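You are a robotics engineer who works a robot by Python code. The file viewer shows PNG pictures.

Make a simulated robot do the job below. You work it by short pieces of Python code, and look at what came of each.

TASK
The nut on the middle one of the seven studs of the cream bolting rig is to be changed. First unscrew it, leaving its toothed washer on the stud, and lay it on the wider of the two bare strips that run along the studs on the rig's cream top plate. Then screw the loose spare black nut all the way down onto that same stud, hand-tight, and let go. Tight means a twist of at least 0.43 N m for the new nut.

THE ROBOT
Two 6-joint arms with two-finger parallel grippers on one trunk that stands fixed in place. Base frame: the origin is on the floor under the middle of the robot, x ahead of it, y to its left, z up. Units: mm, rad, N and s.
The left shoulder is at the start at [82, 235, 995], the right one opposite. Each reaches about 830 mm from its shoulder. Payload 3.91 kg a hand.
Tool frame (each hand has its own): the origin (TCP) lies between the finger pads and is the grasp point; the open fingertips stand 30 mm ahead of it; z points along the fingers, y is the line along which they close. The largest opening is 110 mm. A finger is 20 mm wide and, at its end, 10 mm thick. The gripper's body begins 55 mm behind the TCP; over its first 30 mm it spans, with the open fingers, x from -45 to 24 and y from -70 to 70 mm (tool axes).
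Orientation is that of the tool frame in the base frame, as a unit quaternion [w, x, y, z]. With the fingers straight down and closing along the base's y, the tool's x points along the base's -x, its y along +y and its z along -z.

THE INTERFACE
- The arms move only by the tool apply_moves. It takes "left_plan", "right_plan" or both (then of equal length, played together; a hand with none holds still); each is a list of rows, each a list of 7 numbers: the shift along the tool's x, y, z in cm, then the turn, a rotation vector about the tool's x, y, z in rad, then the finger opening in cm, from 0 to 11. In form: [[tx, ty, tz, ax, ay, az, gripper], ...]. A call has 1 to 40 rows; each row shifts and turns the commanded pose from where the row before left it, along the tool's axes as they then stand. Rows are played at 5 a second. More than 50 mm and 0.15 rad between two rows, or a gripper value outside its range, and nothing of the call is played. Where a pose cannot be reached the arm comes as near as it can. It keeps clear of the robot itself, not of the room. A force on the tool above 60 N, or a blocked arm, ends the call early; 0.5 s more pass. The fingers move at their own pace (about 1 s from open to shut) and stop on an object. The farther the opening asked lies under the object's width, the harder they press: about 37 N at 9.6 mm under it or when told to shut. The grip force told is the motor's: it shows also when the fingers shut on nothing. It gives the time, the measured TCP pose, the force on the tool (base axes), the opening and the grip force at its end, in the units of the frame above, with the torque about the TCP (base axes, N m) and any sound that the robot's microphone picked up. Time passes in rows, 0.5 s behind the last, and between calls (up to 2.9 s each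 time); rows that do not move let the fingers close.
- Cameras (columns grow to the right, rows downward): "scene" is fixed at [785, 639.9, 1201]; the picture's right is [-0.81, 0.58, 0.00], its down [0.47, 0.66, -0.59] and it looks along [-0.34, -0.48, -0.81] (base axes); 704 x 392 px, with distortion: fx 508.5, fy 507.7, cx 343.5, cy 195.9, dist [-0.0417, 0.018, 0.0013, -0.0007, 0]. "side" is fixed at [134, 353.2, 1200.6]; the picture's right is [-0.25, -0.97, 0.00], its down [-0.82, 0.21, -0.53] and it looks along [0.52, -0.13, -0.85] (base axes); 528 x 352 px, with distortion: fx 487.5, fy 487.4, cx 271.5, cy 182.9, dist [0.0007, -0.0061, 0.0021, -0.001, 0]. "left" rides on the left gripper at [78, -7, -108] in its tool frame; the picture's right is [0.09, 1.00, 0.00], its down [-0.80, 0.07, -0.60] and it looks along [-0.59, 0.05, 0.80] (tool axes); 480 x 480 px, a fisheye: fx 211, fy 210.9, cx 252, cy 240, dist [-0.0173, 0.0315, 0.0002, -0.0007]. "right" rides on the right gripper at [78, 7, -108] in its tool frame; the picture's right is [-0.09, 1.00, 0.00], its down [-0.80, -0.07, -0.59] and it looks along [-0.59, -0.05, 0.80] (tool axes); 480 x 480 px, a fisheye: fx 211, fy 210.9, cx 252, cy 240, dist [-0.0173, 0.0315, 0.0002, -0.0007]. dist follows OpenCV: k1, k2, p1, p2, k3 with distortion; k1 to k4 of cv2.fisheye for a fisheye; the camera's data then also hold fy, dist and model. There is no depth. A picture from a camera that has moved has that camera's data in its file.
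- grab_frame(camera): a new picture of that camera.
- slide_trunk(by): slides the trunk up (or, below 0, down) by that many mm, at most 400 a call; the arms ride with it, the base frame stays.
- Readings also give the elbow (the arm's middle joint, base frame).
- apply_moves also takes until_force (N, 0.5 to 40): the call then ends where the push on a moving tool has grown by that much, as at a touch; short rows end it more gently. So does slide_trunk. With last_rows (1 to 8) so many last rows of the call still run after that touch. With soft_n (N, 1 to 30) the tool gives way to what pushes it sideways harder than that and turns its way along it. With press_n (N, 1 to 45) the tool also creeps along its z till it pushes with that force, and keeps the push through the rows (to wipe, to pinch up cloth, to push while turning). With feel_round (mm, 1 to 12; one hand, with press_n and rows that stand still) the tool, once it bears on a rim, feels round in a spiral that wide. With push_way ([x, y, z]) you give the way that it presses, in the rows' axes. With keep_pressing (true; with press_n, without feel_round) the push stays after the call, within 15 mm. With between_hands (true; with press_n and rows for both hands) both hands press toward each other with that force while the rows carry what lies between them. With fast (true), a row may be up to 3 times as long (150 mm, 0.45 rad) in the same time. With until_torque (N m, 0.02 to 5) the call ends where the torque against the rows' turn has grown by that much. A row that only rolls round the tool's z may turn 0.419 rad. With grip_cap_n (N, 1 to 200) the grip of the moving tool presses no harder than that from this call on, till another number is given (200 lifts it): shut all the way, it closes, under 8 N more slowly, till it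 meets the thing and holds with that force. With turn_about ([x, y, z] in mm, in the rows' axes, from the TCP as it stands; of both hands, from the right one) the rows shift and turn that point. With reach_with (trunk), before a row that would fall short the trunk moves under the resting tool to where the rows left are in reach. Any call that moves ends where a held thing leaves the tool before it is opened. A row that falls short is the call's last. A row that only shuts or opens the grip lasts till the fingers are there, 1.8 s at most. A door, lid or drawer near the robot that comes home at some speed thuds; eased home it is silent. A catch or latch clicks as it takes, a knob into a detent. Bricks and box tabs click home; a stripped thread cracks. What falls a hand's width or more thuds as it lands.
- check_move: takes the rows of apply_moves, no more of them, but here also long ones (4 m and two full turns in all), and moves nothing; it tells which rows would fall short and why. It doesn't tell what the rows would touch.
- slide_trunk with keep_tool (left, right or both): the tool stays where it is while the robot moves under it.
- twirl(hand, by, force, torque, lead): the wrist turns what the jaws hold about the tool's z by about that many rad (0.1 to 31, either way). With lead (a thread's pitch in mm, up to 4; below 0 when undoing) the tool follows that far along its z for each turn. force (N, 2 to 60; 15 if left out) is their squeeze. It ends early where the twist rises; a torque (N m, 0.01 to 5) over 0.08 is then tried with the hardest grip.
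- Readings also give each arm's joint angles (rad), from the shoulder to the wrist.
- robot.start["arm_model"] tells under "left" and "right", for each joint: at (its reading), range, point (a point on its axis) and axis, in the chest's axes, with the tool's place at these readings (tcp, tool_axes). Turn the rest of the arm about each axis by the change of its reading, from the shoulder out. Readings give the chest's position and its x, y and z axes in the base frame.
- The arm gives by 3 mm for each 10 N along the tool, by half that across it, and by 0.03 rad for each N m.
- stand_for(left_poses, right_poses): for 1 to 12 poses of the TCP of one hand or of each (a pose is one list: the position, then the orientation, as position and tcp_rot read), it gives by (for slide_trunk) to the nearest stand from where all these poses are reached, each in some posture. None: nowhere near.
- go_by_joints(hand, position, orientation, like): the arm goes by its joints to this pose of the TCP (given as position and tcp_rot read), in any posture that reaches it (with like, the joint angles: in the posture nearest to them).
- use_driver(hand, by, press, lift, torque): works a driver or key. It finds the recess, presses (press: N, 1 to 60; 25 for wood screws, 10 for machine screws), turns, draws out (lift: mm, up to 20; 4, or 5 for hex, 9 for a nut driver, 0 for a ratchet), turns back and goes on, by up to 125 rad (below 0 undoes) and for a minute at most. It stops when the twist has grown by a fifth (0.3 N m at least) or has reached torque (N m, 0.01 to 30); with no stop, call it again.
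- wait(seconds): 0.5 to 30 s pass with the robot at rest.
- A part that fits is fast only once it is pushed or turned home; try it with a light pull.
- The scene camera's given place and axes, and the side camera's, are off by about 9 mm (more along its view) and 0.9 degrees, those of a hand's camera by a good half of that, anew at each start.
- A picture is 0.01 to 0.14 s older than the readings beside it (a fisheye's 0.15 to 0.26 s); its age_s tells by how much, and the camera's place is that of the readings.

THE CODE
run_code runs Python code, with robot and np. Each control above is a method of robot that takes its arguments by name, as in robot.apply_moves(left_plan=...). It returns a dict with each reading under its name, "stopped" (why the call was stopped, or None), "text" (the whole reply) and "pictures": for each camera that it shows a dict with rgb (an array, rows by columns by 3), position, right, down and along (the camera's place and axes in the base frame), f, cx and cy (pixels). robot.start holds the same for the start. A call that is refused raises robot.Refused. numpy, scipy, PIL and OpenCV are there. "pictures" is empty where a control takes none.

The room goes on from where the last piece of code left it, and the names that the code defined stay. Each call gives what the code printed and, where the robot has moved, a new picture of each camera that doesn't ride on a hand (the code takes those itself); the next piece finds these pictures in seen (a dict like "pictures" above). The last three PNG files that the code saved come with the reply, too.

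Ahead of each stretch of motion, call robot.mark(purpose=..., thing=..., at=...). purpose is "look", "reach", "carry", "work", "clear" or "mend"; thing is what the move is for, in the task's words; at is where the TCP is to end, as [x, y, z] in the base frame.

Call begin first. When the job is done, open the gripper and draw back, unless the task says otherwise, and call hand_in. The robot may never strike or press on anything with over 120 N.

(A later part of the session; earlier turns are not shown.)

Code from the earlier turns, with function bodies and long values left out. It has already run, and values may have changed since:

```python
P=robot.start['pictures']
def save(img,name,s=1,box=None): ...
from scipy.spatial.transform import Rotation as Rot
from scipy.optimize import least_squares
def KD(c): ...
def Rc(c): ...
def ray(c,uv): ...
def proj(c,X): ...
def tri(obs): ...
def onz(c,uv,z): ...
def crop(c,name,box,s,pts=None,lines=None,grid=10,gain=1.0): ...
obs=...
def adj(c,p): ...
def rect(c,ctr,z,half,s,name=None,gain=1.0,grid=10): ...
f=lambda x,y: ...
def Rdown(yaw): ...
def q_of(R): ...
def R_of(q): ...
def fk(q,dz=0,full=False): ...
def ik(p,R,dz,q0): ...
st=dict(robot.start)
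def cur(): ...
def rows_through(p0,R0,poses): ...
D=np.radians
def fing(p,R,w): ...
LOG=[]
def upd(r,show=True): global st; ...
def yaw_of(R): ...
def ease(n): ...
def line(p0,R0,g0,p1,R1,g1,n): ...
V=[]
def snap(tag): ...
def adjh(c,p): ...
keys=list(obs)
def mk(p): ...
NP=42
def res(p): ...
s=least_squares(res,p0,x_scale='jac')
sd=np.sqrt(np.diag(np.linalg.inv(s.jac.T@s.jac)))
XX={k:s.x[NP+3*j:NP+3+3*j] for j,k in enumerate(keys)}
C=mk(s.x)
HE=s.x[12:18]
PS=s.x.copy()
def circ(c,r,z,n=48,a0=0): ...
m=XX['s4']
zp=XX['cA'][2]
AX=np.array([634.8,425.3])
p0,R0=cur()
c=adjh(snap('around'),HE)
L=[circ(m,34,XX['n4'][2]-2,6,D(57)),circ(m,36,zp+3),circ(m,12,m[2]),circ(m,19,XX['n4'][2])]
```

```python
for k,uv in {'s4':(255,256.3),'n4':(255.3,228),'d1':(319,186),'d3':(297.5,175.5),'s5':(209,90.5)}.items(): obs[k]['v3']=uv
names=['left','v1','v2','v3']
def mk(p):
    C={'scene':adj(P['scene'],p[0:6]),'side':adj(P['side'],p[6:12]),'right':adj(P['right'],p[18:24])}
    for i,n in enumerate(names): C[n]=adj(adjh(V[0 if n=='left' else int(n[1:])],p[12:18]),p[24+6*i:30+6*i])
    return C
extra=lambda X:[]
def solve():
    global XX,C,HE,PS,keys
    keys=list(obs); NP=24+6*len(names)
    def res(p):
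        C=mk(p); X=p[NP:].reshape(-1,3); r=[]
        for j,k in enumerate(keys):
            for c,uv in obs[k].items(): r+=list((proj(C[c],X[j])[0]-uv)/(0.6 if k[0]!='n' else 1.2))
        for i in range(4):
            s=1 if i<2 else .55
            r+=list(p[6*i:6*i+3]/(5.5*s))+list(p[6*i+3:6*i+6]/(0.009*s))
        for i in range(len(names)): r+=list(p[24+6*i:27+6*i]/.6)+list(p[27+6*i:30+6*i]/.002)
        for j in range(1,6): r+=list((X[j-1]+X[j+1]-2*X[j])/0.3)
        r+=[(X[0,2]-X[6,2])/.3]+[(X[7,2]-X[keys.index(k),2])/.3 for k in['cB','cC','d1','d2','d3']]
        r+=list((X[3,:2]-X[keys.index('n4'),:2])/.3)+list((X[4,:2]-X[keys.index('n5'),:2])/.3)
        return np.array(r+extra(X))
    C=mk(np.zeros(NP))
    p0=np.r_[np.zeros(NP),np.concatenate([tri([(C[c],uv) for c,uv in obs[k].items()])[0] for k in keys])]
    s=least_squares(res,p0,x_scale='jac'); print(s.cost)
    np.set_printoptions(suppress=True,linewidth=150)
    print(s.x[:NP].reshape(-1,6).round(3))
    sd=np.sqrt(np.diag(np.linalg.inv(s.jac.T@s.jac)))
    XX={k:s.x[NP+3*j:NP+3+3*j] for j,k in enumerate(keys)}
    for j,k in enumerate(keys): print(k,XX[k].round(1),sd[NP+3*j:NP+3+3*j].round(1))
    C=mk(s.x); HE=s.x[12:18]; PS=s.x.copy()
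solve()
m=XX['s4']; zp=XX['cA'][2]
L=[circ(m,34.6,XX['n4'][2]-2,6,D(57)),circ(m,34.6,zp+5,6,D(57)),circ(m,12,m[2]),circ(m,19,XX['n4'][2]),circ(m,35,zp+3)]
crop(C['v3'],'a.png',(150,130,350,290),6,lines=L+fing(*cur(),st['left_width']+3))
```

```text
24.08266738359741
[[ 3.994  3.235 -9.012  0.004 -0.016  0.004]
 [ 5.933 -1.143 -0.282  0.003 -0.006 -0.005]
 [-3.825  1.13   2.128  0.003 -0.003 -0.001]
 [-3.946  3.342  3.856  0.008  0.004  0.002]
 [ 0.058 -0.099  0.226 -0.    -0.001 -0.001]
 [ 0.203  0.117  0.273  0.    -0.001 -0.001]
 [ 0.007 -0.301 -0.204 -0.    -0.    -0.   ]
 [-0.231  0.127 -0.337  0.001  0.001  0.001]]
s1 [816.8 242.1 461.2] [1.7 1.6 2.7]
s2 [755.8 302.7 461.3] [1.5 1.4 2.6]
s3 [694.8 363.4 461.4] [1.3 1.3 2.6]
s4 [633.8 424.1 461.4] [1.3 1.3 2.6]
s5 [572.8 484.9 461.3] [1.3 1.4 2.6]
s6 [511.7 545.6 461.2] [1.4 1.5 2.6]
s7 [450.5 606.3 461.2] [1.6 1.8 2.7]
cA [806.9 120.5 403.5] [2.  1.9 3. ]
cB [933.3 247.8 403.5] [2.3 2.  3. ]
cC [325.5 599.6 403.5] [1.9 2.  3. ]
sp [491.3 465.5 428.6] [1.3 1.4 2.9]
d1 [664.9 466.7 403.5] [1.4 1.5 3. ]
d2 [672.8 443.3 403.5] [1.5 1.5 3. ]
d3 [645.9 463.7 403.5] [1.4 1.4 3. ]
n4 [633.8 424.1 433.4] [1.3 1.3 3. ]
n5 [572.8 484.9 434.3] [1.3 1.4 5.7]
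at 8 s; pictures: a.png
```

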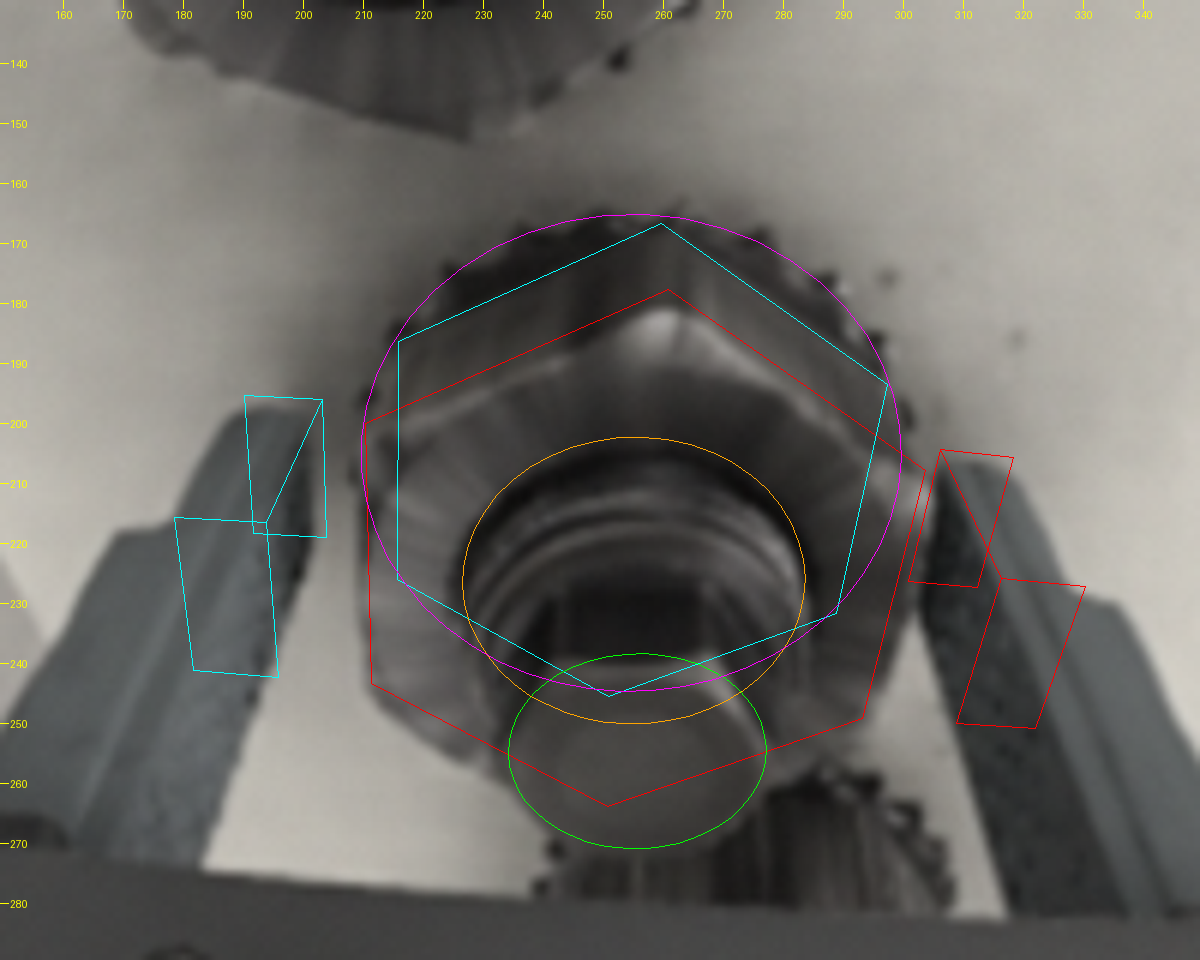

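```python
AX=np.array([634.1,424.4])
p0,R0=cur()
Rg=Rdown(D(-63))
r=upd(robot.apply_moves(left_plan=rows_through(p0,R0,[([*AX,443.7],Rg,7.0),([*AX,443.7],Rg,4.8),([*AX,443.7],Rg,4.8),([*AX,443.7],Rg,4.8)])))
print(r['text'])
c=snap('grip0')
robot.mark(purpose='work',thing='unscrew the nut on the middle stud',at=[634,424,480])
a=D(60)/8
r=upd(robot.apply_moves(left_plan=[[0,0,-0.4*a/(2*np.pi),0,0,-a,4.8]]*8+[[0,0,0,0,0,0,4.8]]*2,until_torque=2.0))
print(r['text'])
c2=snap('turn60')
crop(c,'a.png',(150,130,350,290),5); crop(c2,'b.png',(150,130,350,290),5)
```

```text
t 9.5 p [636.  425.1 445.8] yaw -63.0 z [0.0021 0.0034] F [3.2, 0.4, -0.3] T [0.08, -0.12, 0.01] w 59.7 g 37.4 q7 -1.236 stop None
time_s: 9.5
left_position: [636.0, 425.1, 445.8]
left_tcp_rot: [0.0, 0.523, 0.853, 0.002]
left_wrist_force: [3.2, 0.4, -0.3]
left_mean force: [3.03, 1.46, -0.34]
left_wrist_torque: [0.08, -0.12, 0.01]
left_width: 59.7
left_finger_force: 37.4
left_joint angles: [0.785, 0.504, 0.0, 0.867, 0.424, -1.695, -1.236]
left_elbow: [347.8, 374.5, 618.2]
right_position: [599.6, 14.0, 526.0]
right_tcp_rot: [-0.001, 0.001, 1.0, -0.001]
right_wrist_force: [0.7, -0.8, 0.0]
right_mean force: [0.25, 0.33, 0.18]
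right_wrist_torque: [0.0, -0.01, 0.01]
right_width: 110.2
right_finger_force: 0.1
right_joint angles: [0.939, -0.305, 0.0, 1.101, -0.103, -1.998, 0.4]
right_elbow: [346.1, -90.9, 616.4]
left joints allow a turn about the tool's z of: [1.745, -4.189]
trunk travel left (down, up): [-305.0, 635.0]
chest position: [4.8, 1.7, 810.3]
chest axes: [[1.0, -0.0001, -0.0054], [0.0001, 1.0, -0.0021], [0.0054, 0.0021, 1.0]]
t 11.6 p [636.3 423.6 446.3] yaw -2.9 z [-0.0018  0.006 ] F [1.2, -2.0, 0.1] T [0.11, -0.2, -0.01] w 59.7 g 36.9 q7 -0.188 stop None
time_s: 11.6
left_position: [636.3, 423.6, 446.3]
left_tcp_rot: [-0.001, 0.025, 1.0, 0.003]
left_wrist_force: [1.2, -2.0, 0.1]
left_mean force: [2.27, -2.05, 0.06]
left_wrist_torque: [0.11, -0.2, -0.01]
left_width: 59.7
left_finger_force: 36.9
left_joint angles: [0.789, 0.504, 0.0, 0.864, 0.422, -1.7, -0.188]
left_elbow: [349.0, 375.1, 620.5]
right_position: [599.5, 14.1, 526.0]
right_tcp_rot: [-0.001, 0.001, 1.0, -0.001]
right_wrist_force: [0.1, -0.4, 0.4]
right_mean force: [0.38, 0.05, -0.42]
right_wrist_torque: [-0.01, 0.01, -0.02]
right_width: 110.2
right_finger_force: 0.1
right_joint angles: [0.939, -0.305, 0.0, 1.1, -0.103, -1.998, 0.4]
right_elbow: [346.1, -90.9, 616.4]
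left joints allow a turn about the tool's z of: [2.793, -3.142]
trunk travel left (down, up): [-305.0, 635.0]
chest position: [4.8, 1.5, 810.3]
chest axes: [[1.0, -0.0001, -0.0054], [0.0, 1.0, -0.0019], [0.0054, 0.0019, 1.0]]
at 12 s; pictures: scene, side, a.png, b.png
```

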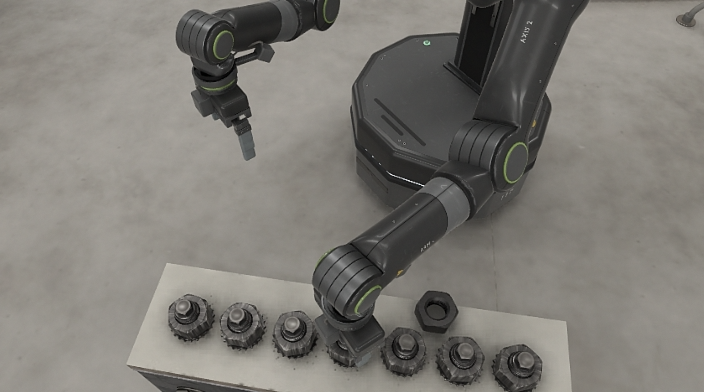

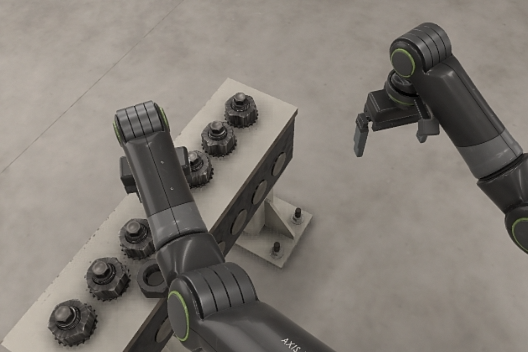

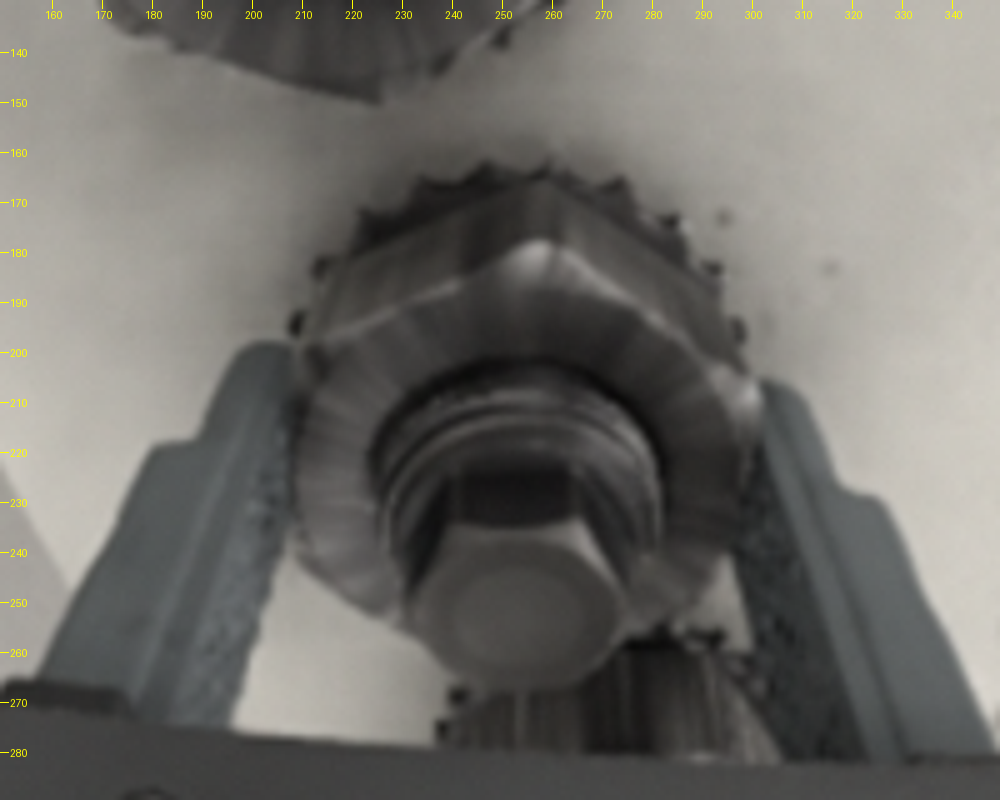

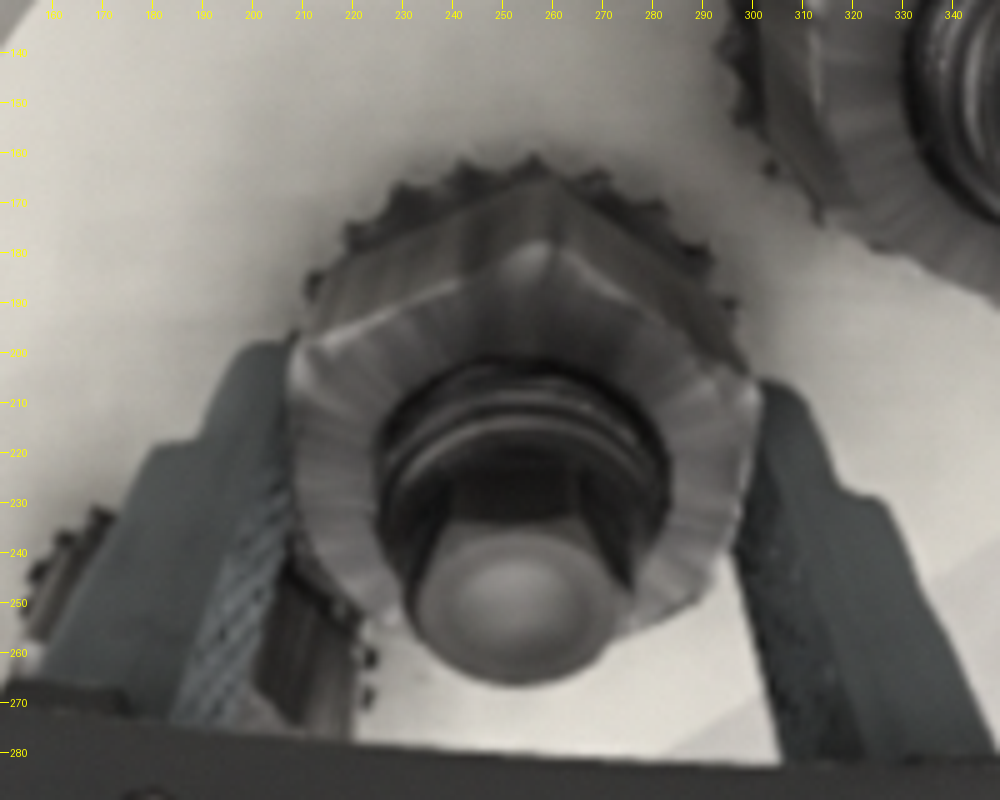

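```python
def roll_rows(deg,lead,g,maxa=0.41,dz=0.0,dxy=(0,0)):
    # deg>0: counter-clockwise from above (undo). lead in mm per turn; dz extra rise (mm); dxy extra base shift (mm)
    tot=D(deg); n=2
    while True:
        w=np.ones(n); w[0]=w[-1]=.5
        if abs(tot)*w.max()/w.sum()<=maxa: break
        n+=1
    w/=w.sum(); R=cur()[1]; rows=[]
    for s in w:
        t=R.inv().apply([dxy[0]*s,dxy[1]*s,0])/10
        rows.append([float(t[0]),float(t[1]),float(-(lead*tot/(2*np.pi)+dz)*s/10),0,0,float(-tot*s),g]); R=R*Rot.from_rotvec([0,0,-tot*s])
    return rows
still=lambda g,n=1:[[0,0,0,0,0,0,g] for _ in range(n)]
rows=roll_rows(165,4,4.8); print(np.round(rows,3))
print(robot.check_move(left_plan=rows)['text'])
try:
    r=upd(robot.apply_moves(left_plan=rows,until_torque=1.0))
except robot.Refused as e: print('refused',e)
print(r['text'])
c=snap('turn225'); crop(c,'a.png',(150,130,350,290),5); save(c['rgb'],'b.png',2)
```

```text
[[ 0.     0.    -0.011  0.     0.    -0.18   4.8  ]
 [ 0.     0.    -0.023  0.     0.    -0.36   4.8  ]
 [ 0.     0.    -0.023  0.     0.    -0.36   4.8  ]
 [ 0.     0.    -0.023  0.     0.    -0.36   4.8  ]
 [ 0.     0.    -0.023  0.     0.    -0.36   4.8  ]
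 [ 0.     0.    -0.023  0.     0.    -0.36   4.8  ]
 [ 0.     0.    -0.023  0.     0.    -0.36   4.8  ]
 [ 0.     0.    -0.023  0.     0.    -0.36   4.8  ]
 [ 0.     0.    -0.011  0.     0.    -0.18   4.8  ]]
every row is in reach
t 13.8 p [637.4 424.5 446.9] yaw 161.9 z [-0.0026 -0.0036] F [5.0, -0.4, -2.5] T [-0.21, 0.16, -0.04] w 59.7 g 36.7 q7 2.686 stop None
time_s: 13.8
left_position: [637.4, 424.5, 446.9]
left_tcp_rot: [0.002, 0.988, -0.157, -0.001]
left_wrist_force: [5.0, -0.4, -2.5]
left_wrist_torque: [-0.21, 0.16, -0.04]
left_width: 59.7
left_finger_force: 36.7
left_joint angles: [0.794, 0.508, 0.0, 0.857, 0.431, -1.702, 2.686]
left_elbow: [349.1, 376.4, 616.8]
right_position: [599.5, 14.0, 526.0]
right_tcp_rot: [-0.001, 0.001, 1.0, -0.001]
right_wrist_force: [-0.1, -0.5, -0.4]
right_wrist_torque: [0.0, -0.01, -0.02]
right_width: 110.2
right_finger_force: 0.0
right_joint angles: [0.937, -0.305, 0.0, 1.101, -0.103, -1.998, 0.4]
right_elbow: [343.6, -92.5, 619.5]
left joints allow a turn about the tool's z of: [5.585, -0.175]
trunk travel left (down, up): [-305.0, 635.0]
chest position: [3.8, 0.4, 810.3]
chest axes: [[1.0, -0.0001, -0.0056], [0.0001, 1.0, -0.002], [0.0056, 0.002, 1.0]]
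at 14 s; pictures: scene, side, a.png, b.png
```

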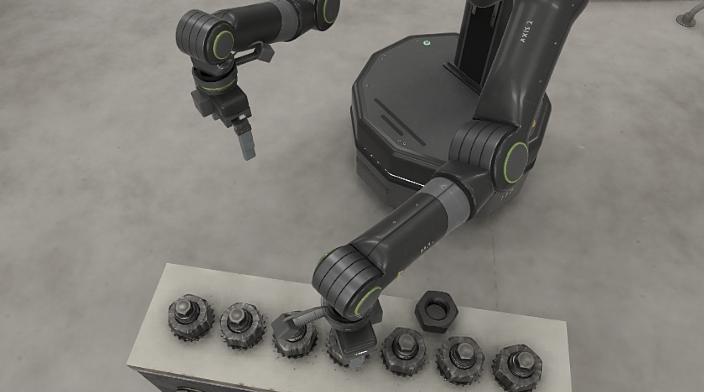

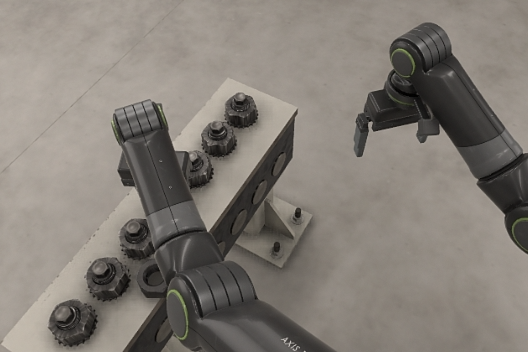

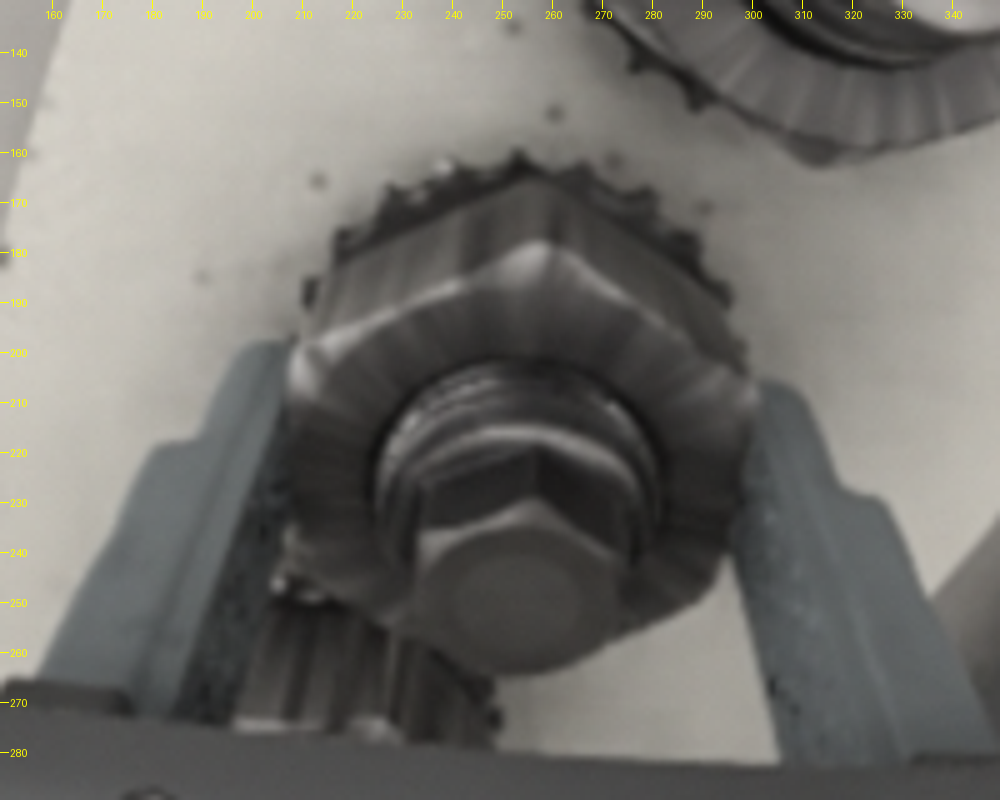

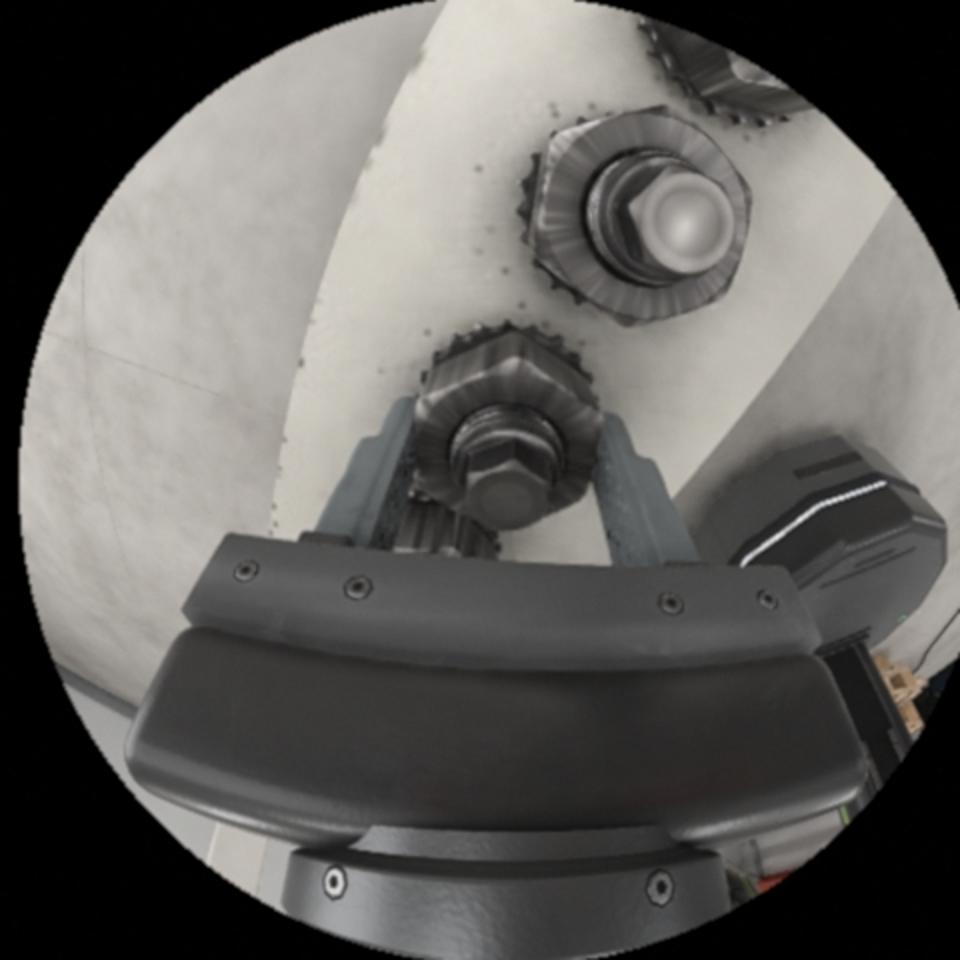

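```python
GO=7.35; GC=5.2
def base_row(d,g,R=None):
    R=R or cur()[1]; t=R.inv().apply(d)/10; return [*map(float,t),0,0,0,g]
r=upd(robot.apply_moves(left_plan=still(GO)))
r=upd(robot.apply_moves(left_plan=roll_rows(-300,0,GO,dz=-0.7,dxy=(0.6,0)),until_torque=0.4))
c=snap('back1'); crop(c,'a.png',(150,130,350,290),5)
```

```text
t 15.5 p [637.6 423.8 448.7] yaw 162.1 z [0.0026 0.0036] F [-0.6, -0.6, 0.3] T [-0.05, 0.02, 0.03] w 74.3 g 0.1 q7 2.69 stop None
t 19.4 p [635.7 426.  447.7] yaw -138.2 z [0.0023 0.0052] F [0.1, 0.4, 0.6] T [-0.01, 0.04, -0.01] w 74.3 g 0.1 q7 -2.548 stop None
at 19 s; pictures: scene, side, a.png
```

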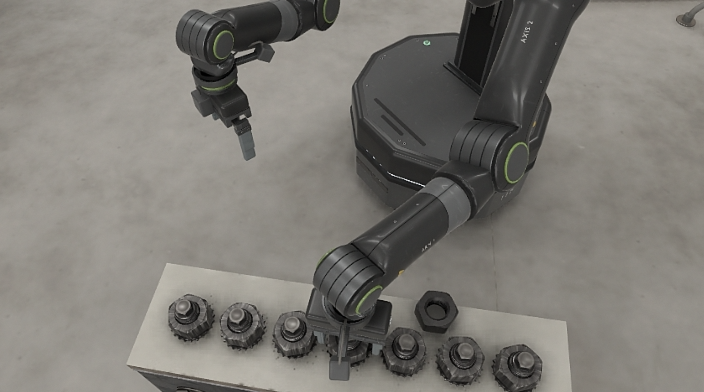

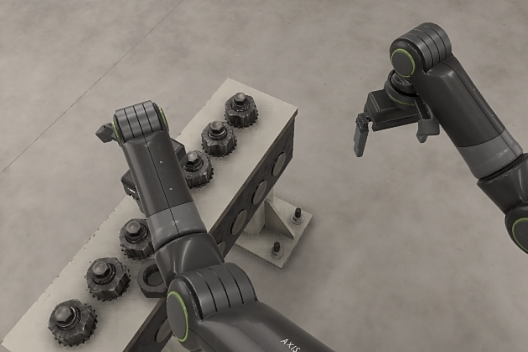

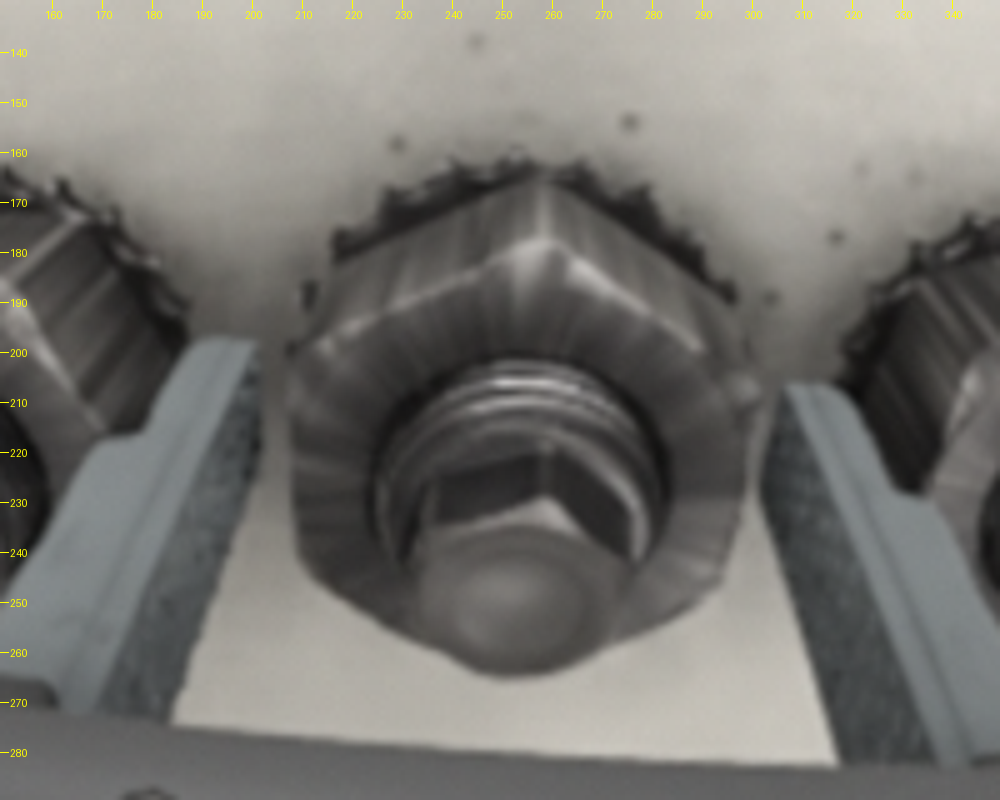

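```python
TURN=225
r=upd(robot.apply_moves(left_plan=still(GC)))
r=upd(robot.apply_moves(left_plan=roll_rows(300,3.5,GC)+still(GC,2),until_torque=1.0)); TURN+=300
print(r.get('left_mean force'))
c=snap('turn525'); crop(c,'a.png',(150,130,350,290),5)
```

```text
t 20.4 p [637.4 425.4 447.2] yaw -138.2 z [0.003  0.0033] F [1.4, 0.2, -0.4] T [0.11, 0.13, -0.01] w 59.8 g 30.1 q7 -2.55 stop None
t 23.7 p [637.3 425.  449.5] yaw 161.8 z [ 0.004  -0.0006] F [5.1, -1.2, -2.4] T [-0.12, 0.22, -0.04] w 59.8 g 29.5 q7 2.69 stop None
[5.32, -0.96, -1.98]
at 24 s; pictures: scene, side, a.png
```

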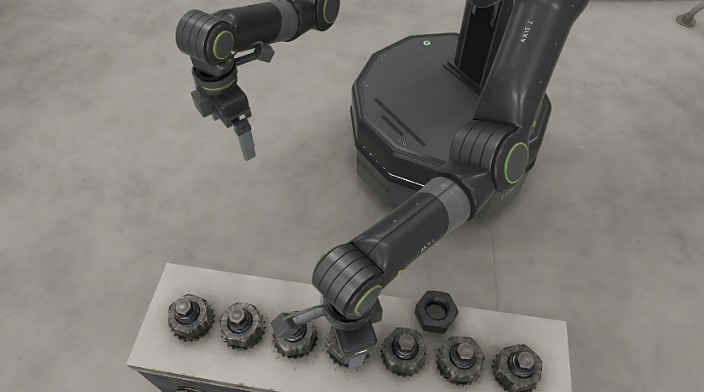

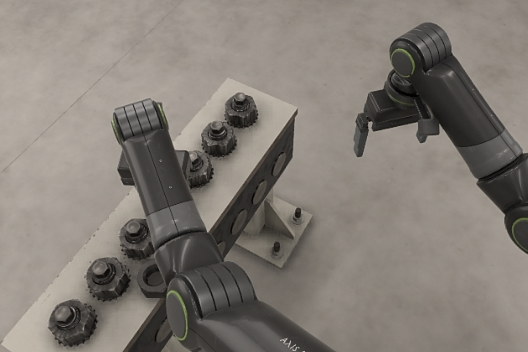

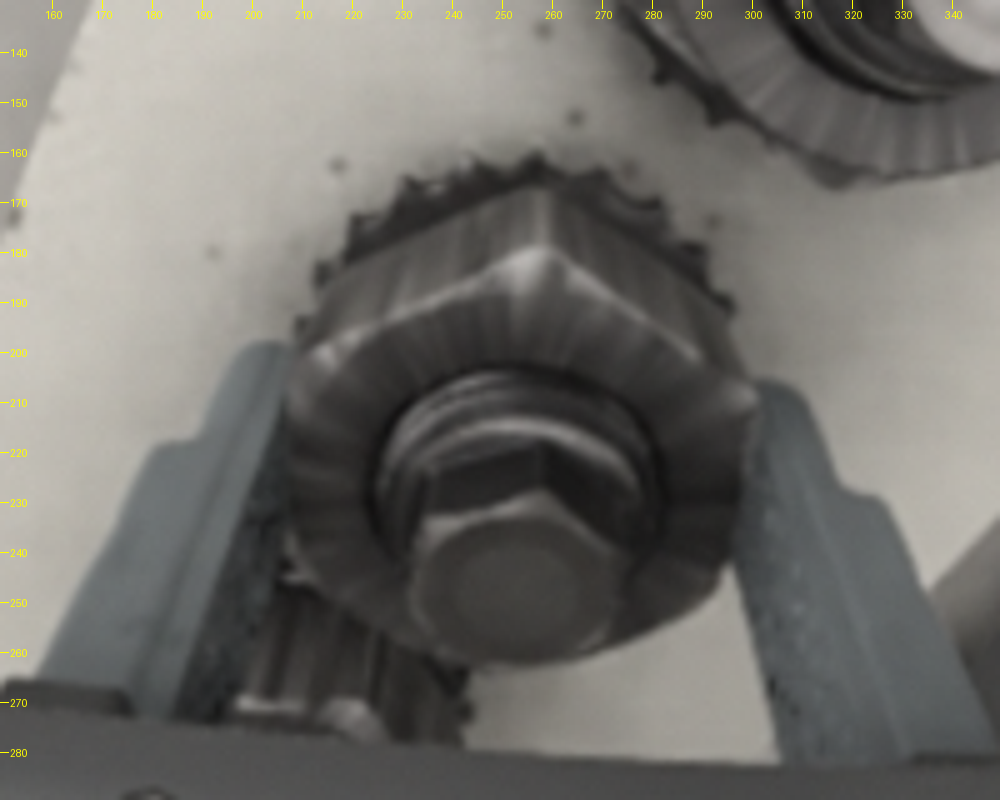

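```python
LEAD=3.0; PULL=2.4
def undo_stroke(relax,dxy=(0,0)):
    global TURN
    r=upd(robot.apply_moves(left_plan=still(GO)+roll_rows(-300,0,GO,dz=-relax,dxy=dxy),until_torque=0.4),False)
    if r['stopped']: print(r['text']); return None
    z0=r['left_position'][2]
    r=upd(robot.apply_moves(left_plan=still(GC)),False); w=r['left_width']
    if abs(w-59.8)>1.5: print('width',w); return None
    r=upd(robot.apply_moves(left_plan=roll_rows(300,LEAD,GC,dz=PULL)+still(GC,2),until_torque=1.0)); TURN+=300
    print('  turn',TURN,'z0',z0,'mean',r.get('left_mean force'),[l for l in r['text'].split('\n') if 'sound' in l or 'heard' in l])
    return None if r['stopped'] else r['left_mean force'][2]
relax=0.6
for i in range(4):
    fz=undo_stroke(relax,(0.3,0) if i==0 else (0,0))
    if fz is None or fz>-5.8: break
    relax=PULL
c=snap('t%d'%TURN); crop(c,'a.png',(150,130,350,290),5)
```

```text
t 33.7 p [636.9 423.9 453.6] yaw 161.8 z [0. 0.] F [3.7, -1.3, -3.1] T [-0.27, 0.17, -0.08] w 59.6 g 29.7 q7 2.691 stop None
  turn 825 z0 449.1 mean [4.31, -1.3, -4.26] []
at 34 s; pictures: scene, side, a.png
```

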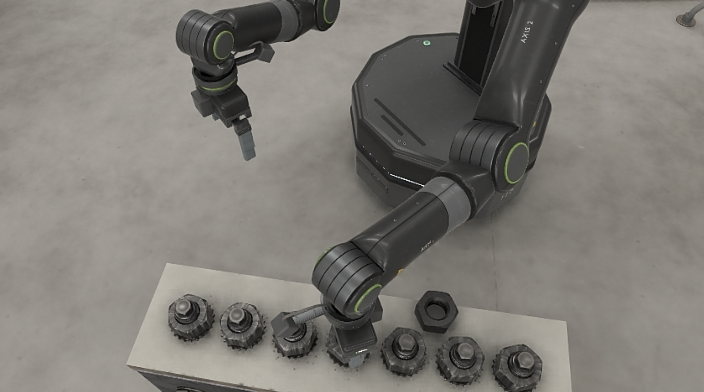

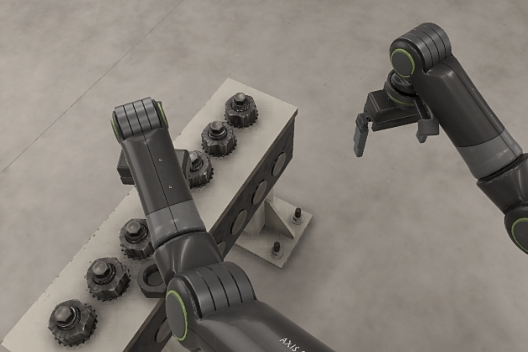

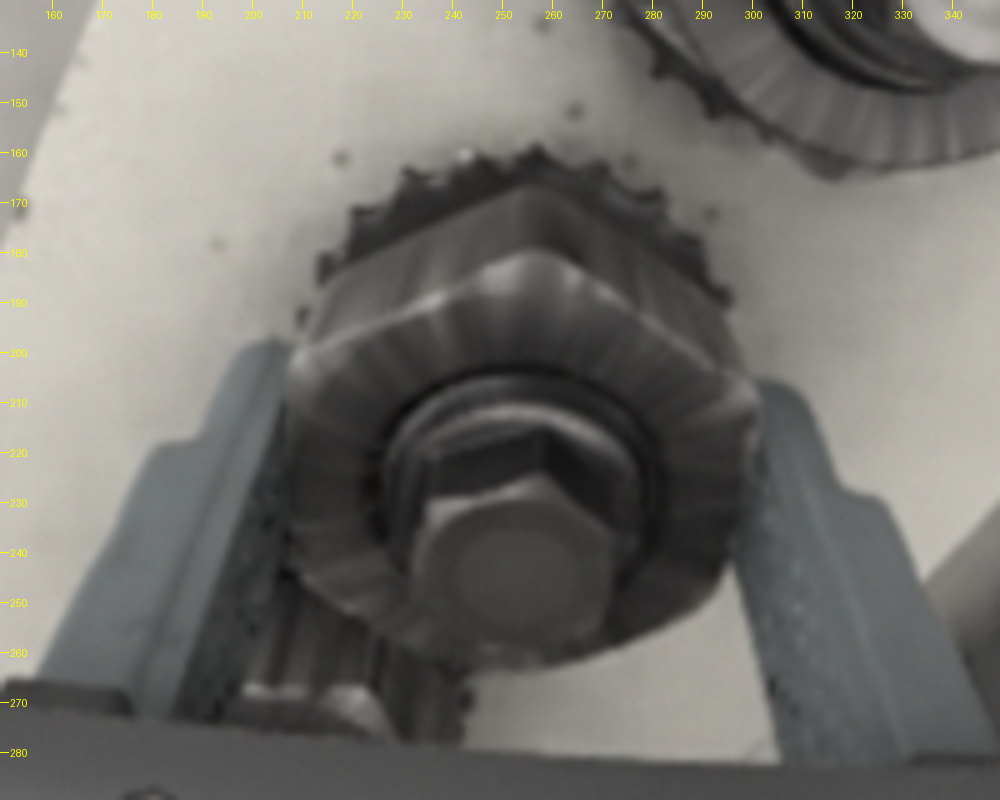

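```python
r=upd(robot.apply_moves(left_plan=[[0,0,-.15,0,0,0,GC]]*2+still(GC,3)))
print(r.get('left_mean force'))
c=snap('pull'); crop(c,'a.png',(150,130,350,290),5)
```

```text
t 34.8 p [636.8 424.  453.6] yaw 161.8 z [ 0.002  -0.0003] F [11.2, 1.0, -12.8] T [-0.19, 0.1, -0.03] w 59.6 g 29.3 q7 2.697 stop None
[10.79, 1.39, -11.33]
at 35 s; pictures: scene, side, a.png
```

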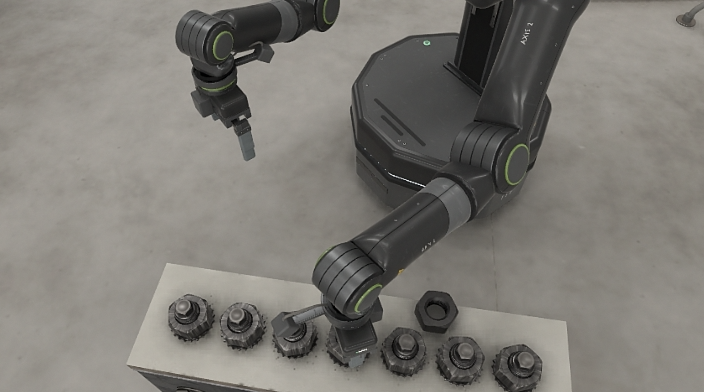

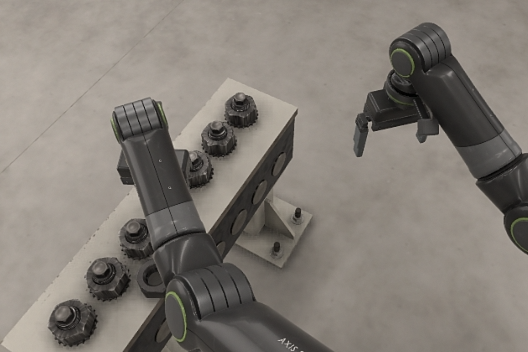

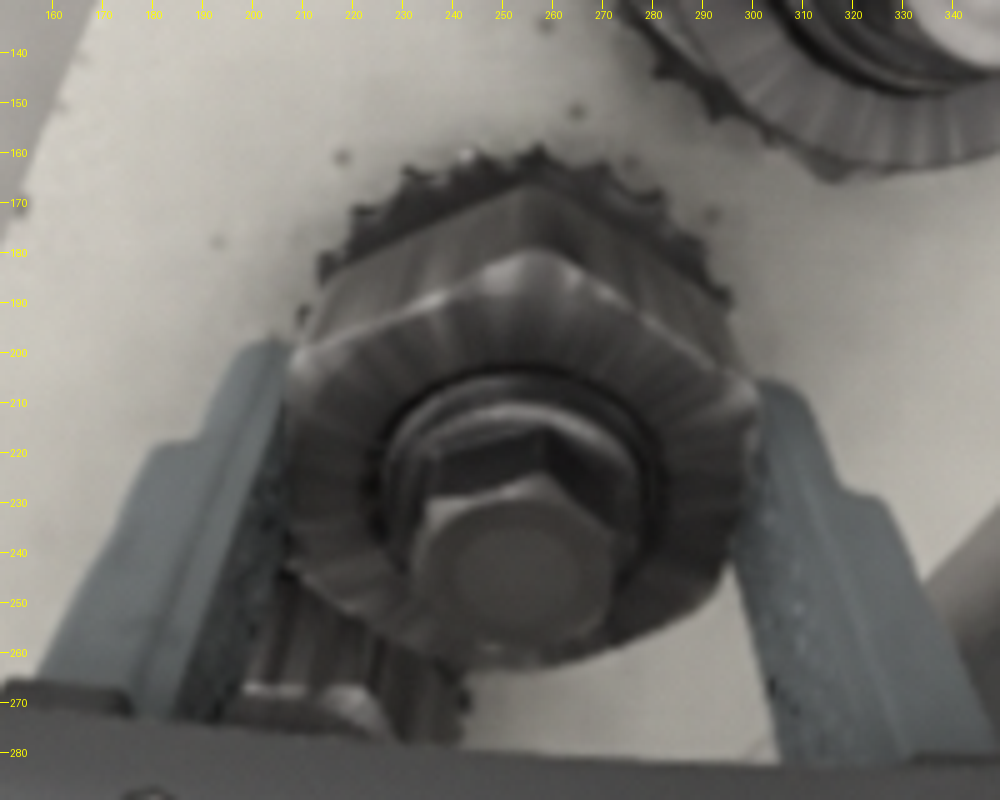

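```python
LEAD=4.0; PULL=2.6
relax=3.4
for i in range(3):
    fz=undo_stroke(relax,(0.3,0) if i==0 else (0,0))
    if fz is None or fz>-5.5: break
    relax=PULL
c=snap('t%d'%TURN); crop(c,'a.png',(150,130,350,290),5)
```

```text
t 43.8 p [635.7 423.7 458.7] yaw 161.8 z [-0.0013  0.0043] F [7.0, 0.0, -4.9] T [-0.17, 0.23, -0.05] w 60.0 g 29.8 q7 2.698 stop None
  turn 1125 z0 454.6 mean [6.11, 0.83, -4.83] []
at 44 s; pictures: scene, side, a.png
```

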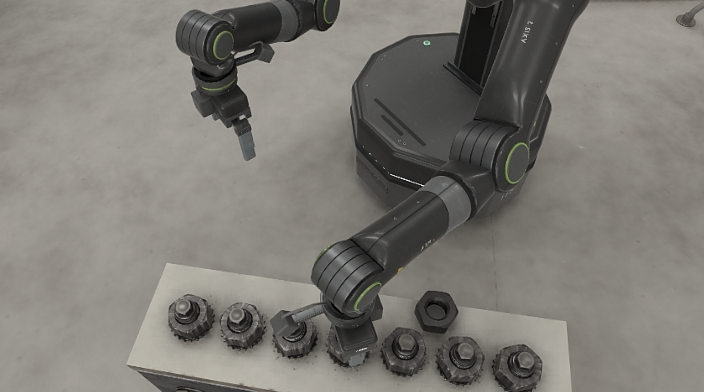

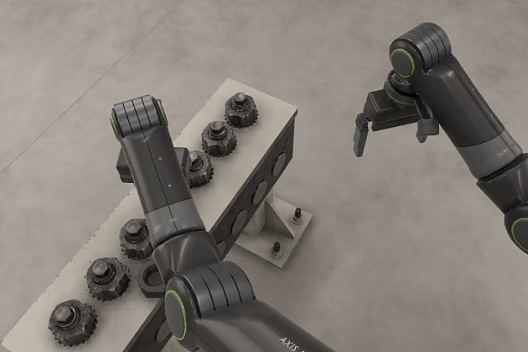

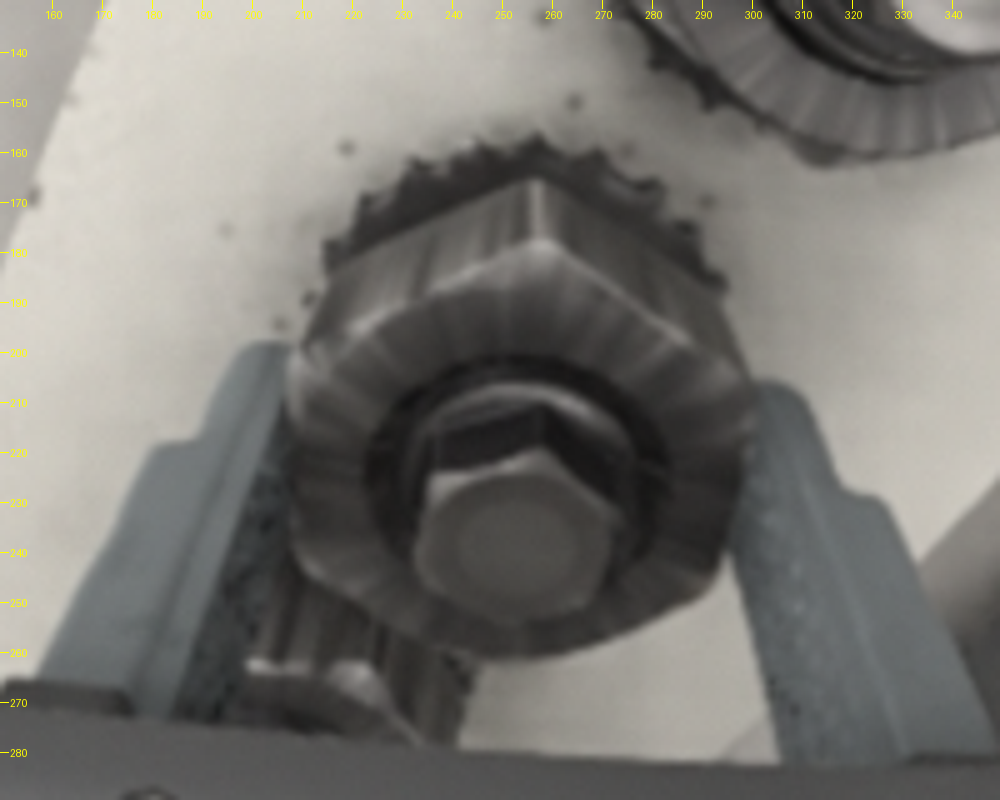

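```python
relax=2.6; PULL=3.6
for i in range(4):
    fz=undo_stroke(relax,(0.3,0) if i==0 else (0,0))
    if fz is None or fz>-5.2: break
    relax=PULL
c=snap('t%d'%TURN); crop(c,'a.png',(150,130,350,290),5)
for l in LOG[-6:]: print(l['left_position'],l['left_wrist_force'],l['left_width'])
```

```text
t 52.7 p [635.7 424.9 461.1] yaw 162.1 z [-0.002   0.0003] F [-0.4, 1.1, -8.7] T [-0.08, 0.14, 0.01] w 59.6 g 29.5 q7 2.7 stop None
  turn 1425 z0 457.9 mean [-0.79, 0.76, -8.65] []
t 62.1 p [636.5 424.5 464.8] yaw 161.8 z [-0.0013  0.0043] F [3.7, -0.3, -7.9] T [0.0, -0.01, -0.05] w 59.9 g 29.6 q7 2.702 stop None
  turn 1725 z0 460.2 mean [3.67, -0.3, -6.11] []
t 70.8 p [636.2 423.9 466.5] yaw 161.9 z [0. 0.] F [6.7, 1.5, -8.7] T [-0.3, 0.08, -0.09] w 60.0 g 29.6 q7 2.707 stop None
  turn 2025 z0 464.0 mean [7.7, 2.02, -7.92] []
t 79.6 p [636.  424.4 468.7] yaw 161.5 z [-0.002   0.0003] F [4.6, -1.5, -6.9] T [0.03, 0.02, -0.07] w 60.1 g 29.5 q7 2.7 stop None
  turn 2325 z0 465.2 mean [5.9, -1.95, -7.29] []
[635.4, 423.5, 464.0] [-0.1, 0.1, -1.0] 73.6
[636.2, 423.4, 462.0] [-0.8, 0.2, 0.4] 60.0
[636.2, 423.9, 466.5] [6.7, 1.5, -8.7] 60.0
[635.3, 424.9, 465.2] [0.3, -0.2, 0.3] 73.9
[635.9, 424.2, 465.5] [1.3, -1.3, -0.6] 59.8
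[636.0, 424.4, 468.7] [4.6, -1.5, -6.9] 60.1
at 80 s; pictures: scene, side, a.png
```

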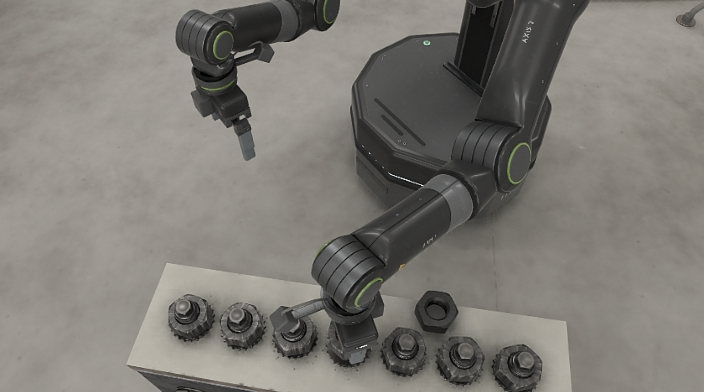

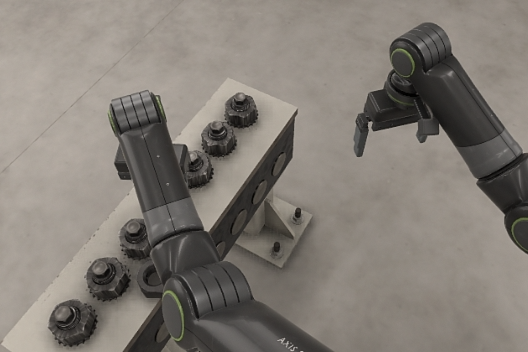

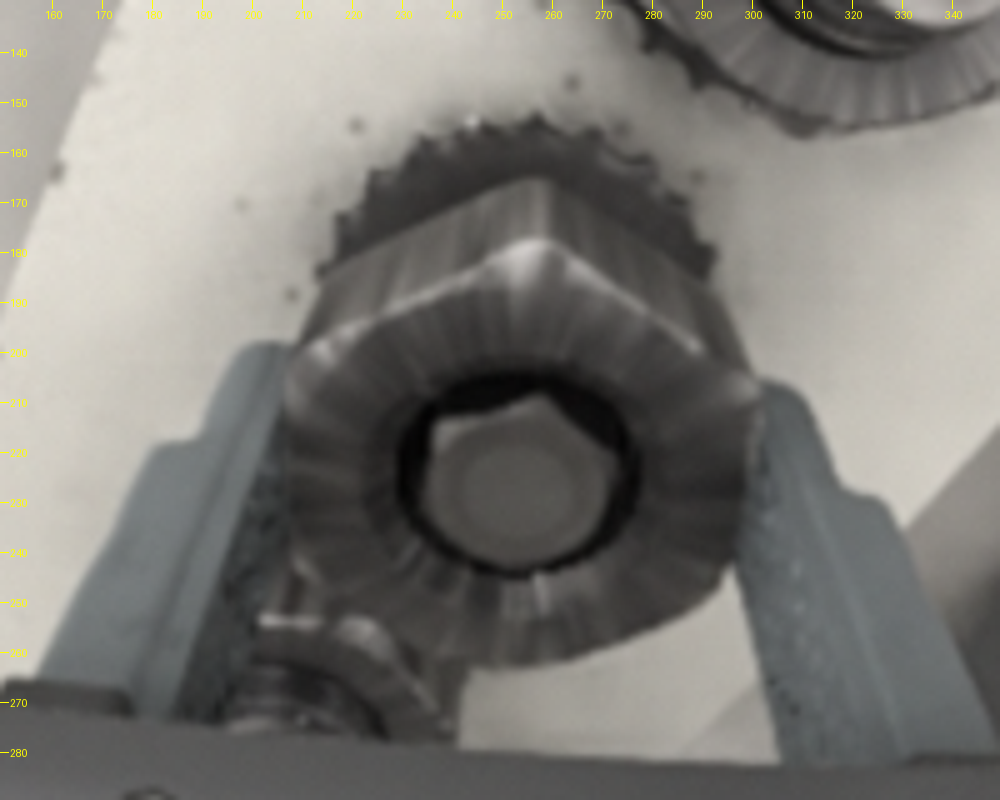

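```python
LEAD=3.5; PULL=4.0
for i in range(4):
    fz=undo_stroke(3.5)
    if fz is None or fz>-5.2: break
c=snap('t%d'%TURN); crop(c,'a.png',(150,130,350,290),5)
for l in LOG[-6:]: print(l['left_position'],l['left_wrist_force'],l['left_width'])
print(445.8+3.5*TURN/360)
```

```text
t 88.7 p [636.2 423.6 472.1] yaw 161.8 z [-0.002   0.0003] F [5.1, -0.1, -5.0] T [-0.17, 0.15, -0.03] w 59.5 g 29.1 q7 2.707 stop None
  turn 2625 z0 468.5 mean [4.47, -0.57, -4.59] []
[635.3, 424.9, 465.2] [0.3, -0.2, 0.3] 73.9
[635.9, 424.2, 465.5] [1.3, -1.3, -0.6] 59.8
[636.0, 424.4, 468.7] [4.6, -1.5, -6.9] 60.1
[636.3, 424.5, 468.5] [0.4, 0.3, -0.6] 73.7
[635.8, 424.7, 468.7] [0.6, -1.1, 1.0] 59.5
[636.2, 423.6, 472.1] [5.1, -0.1, -5.0] 59.5
471.3208333333333
at 89 s; pictures: scene, side, a.png
```

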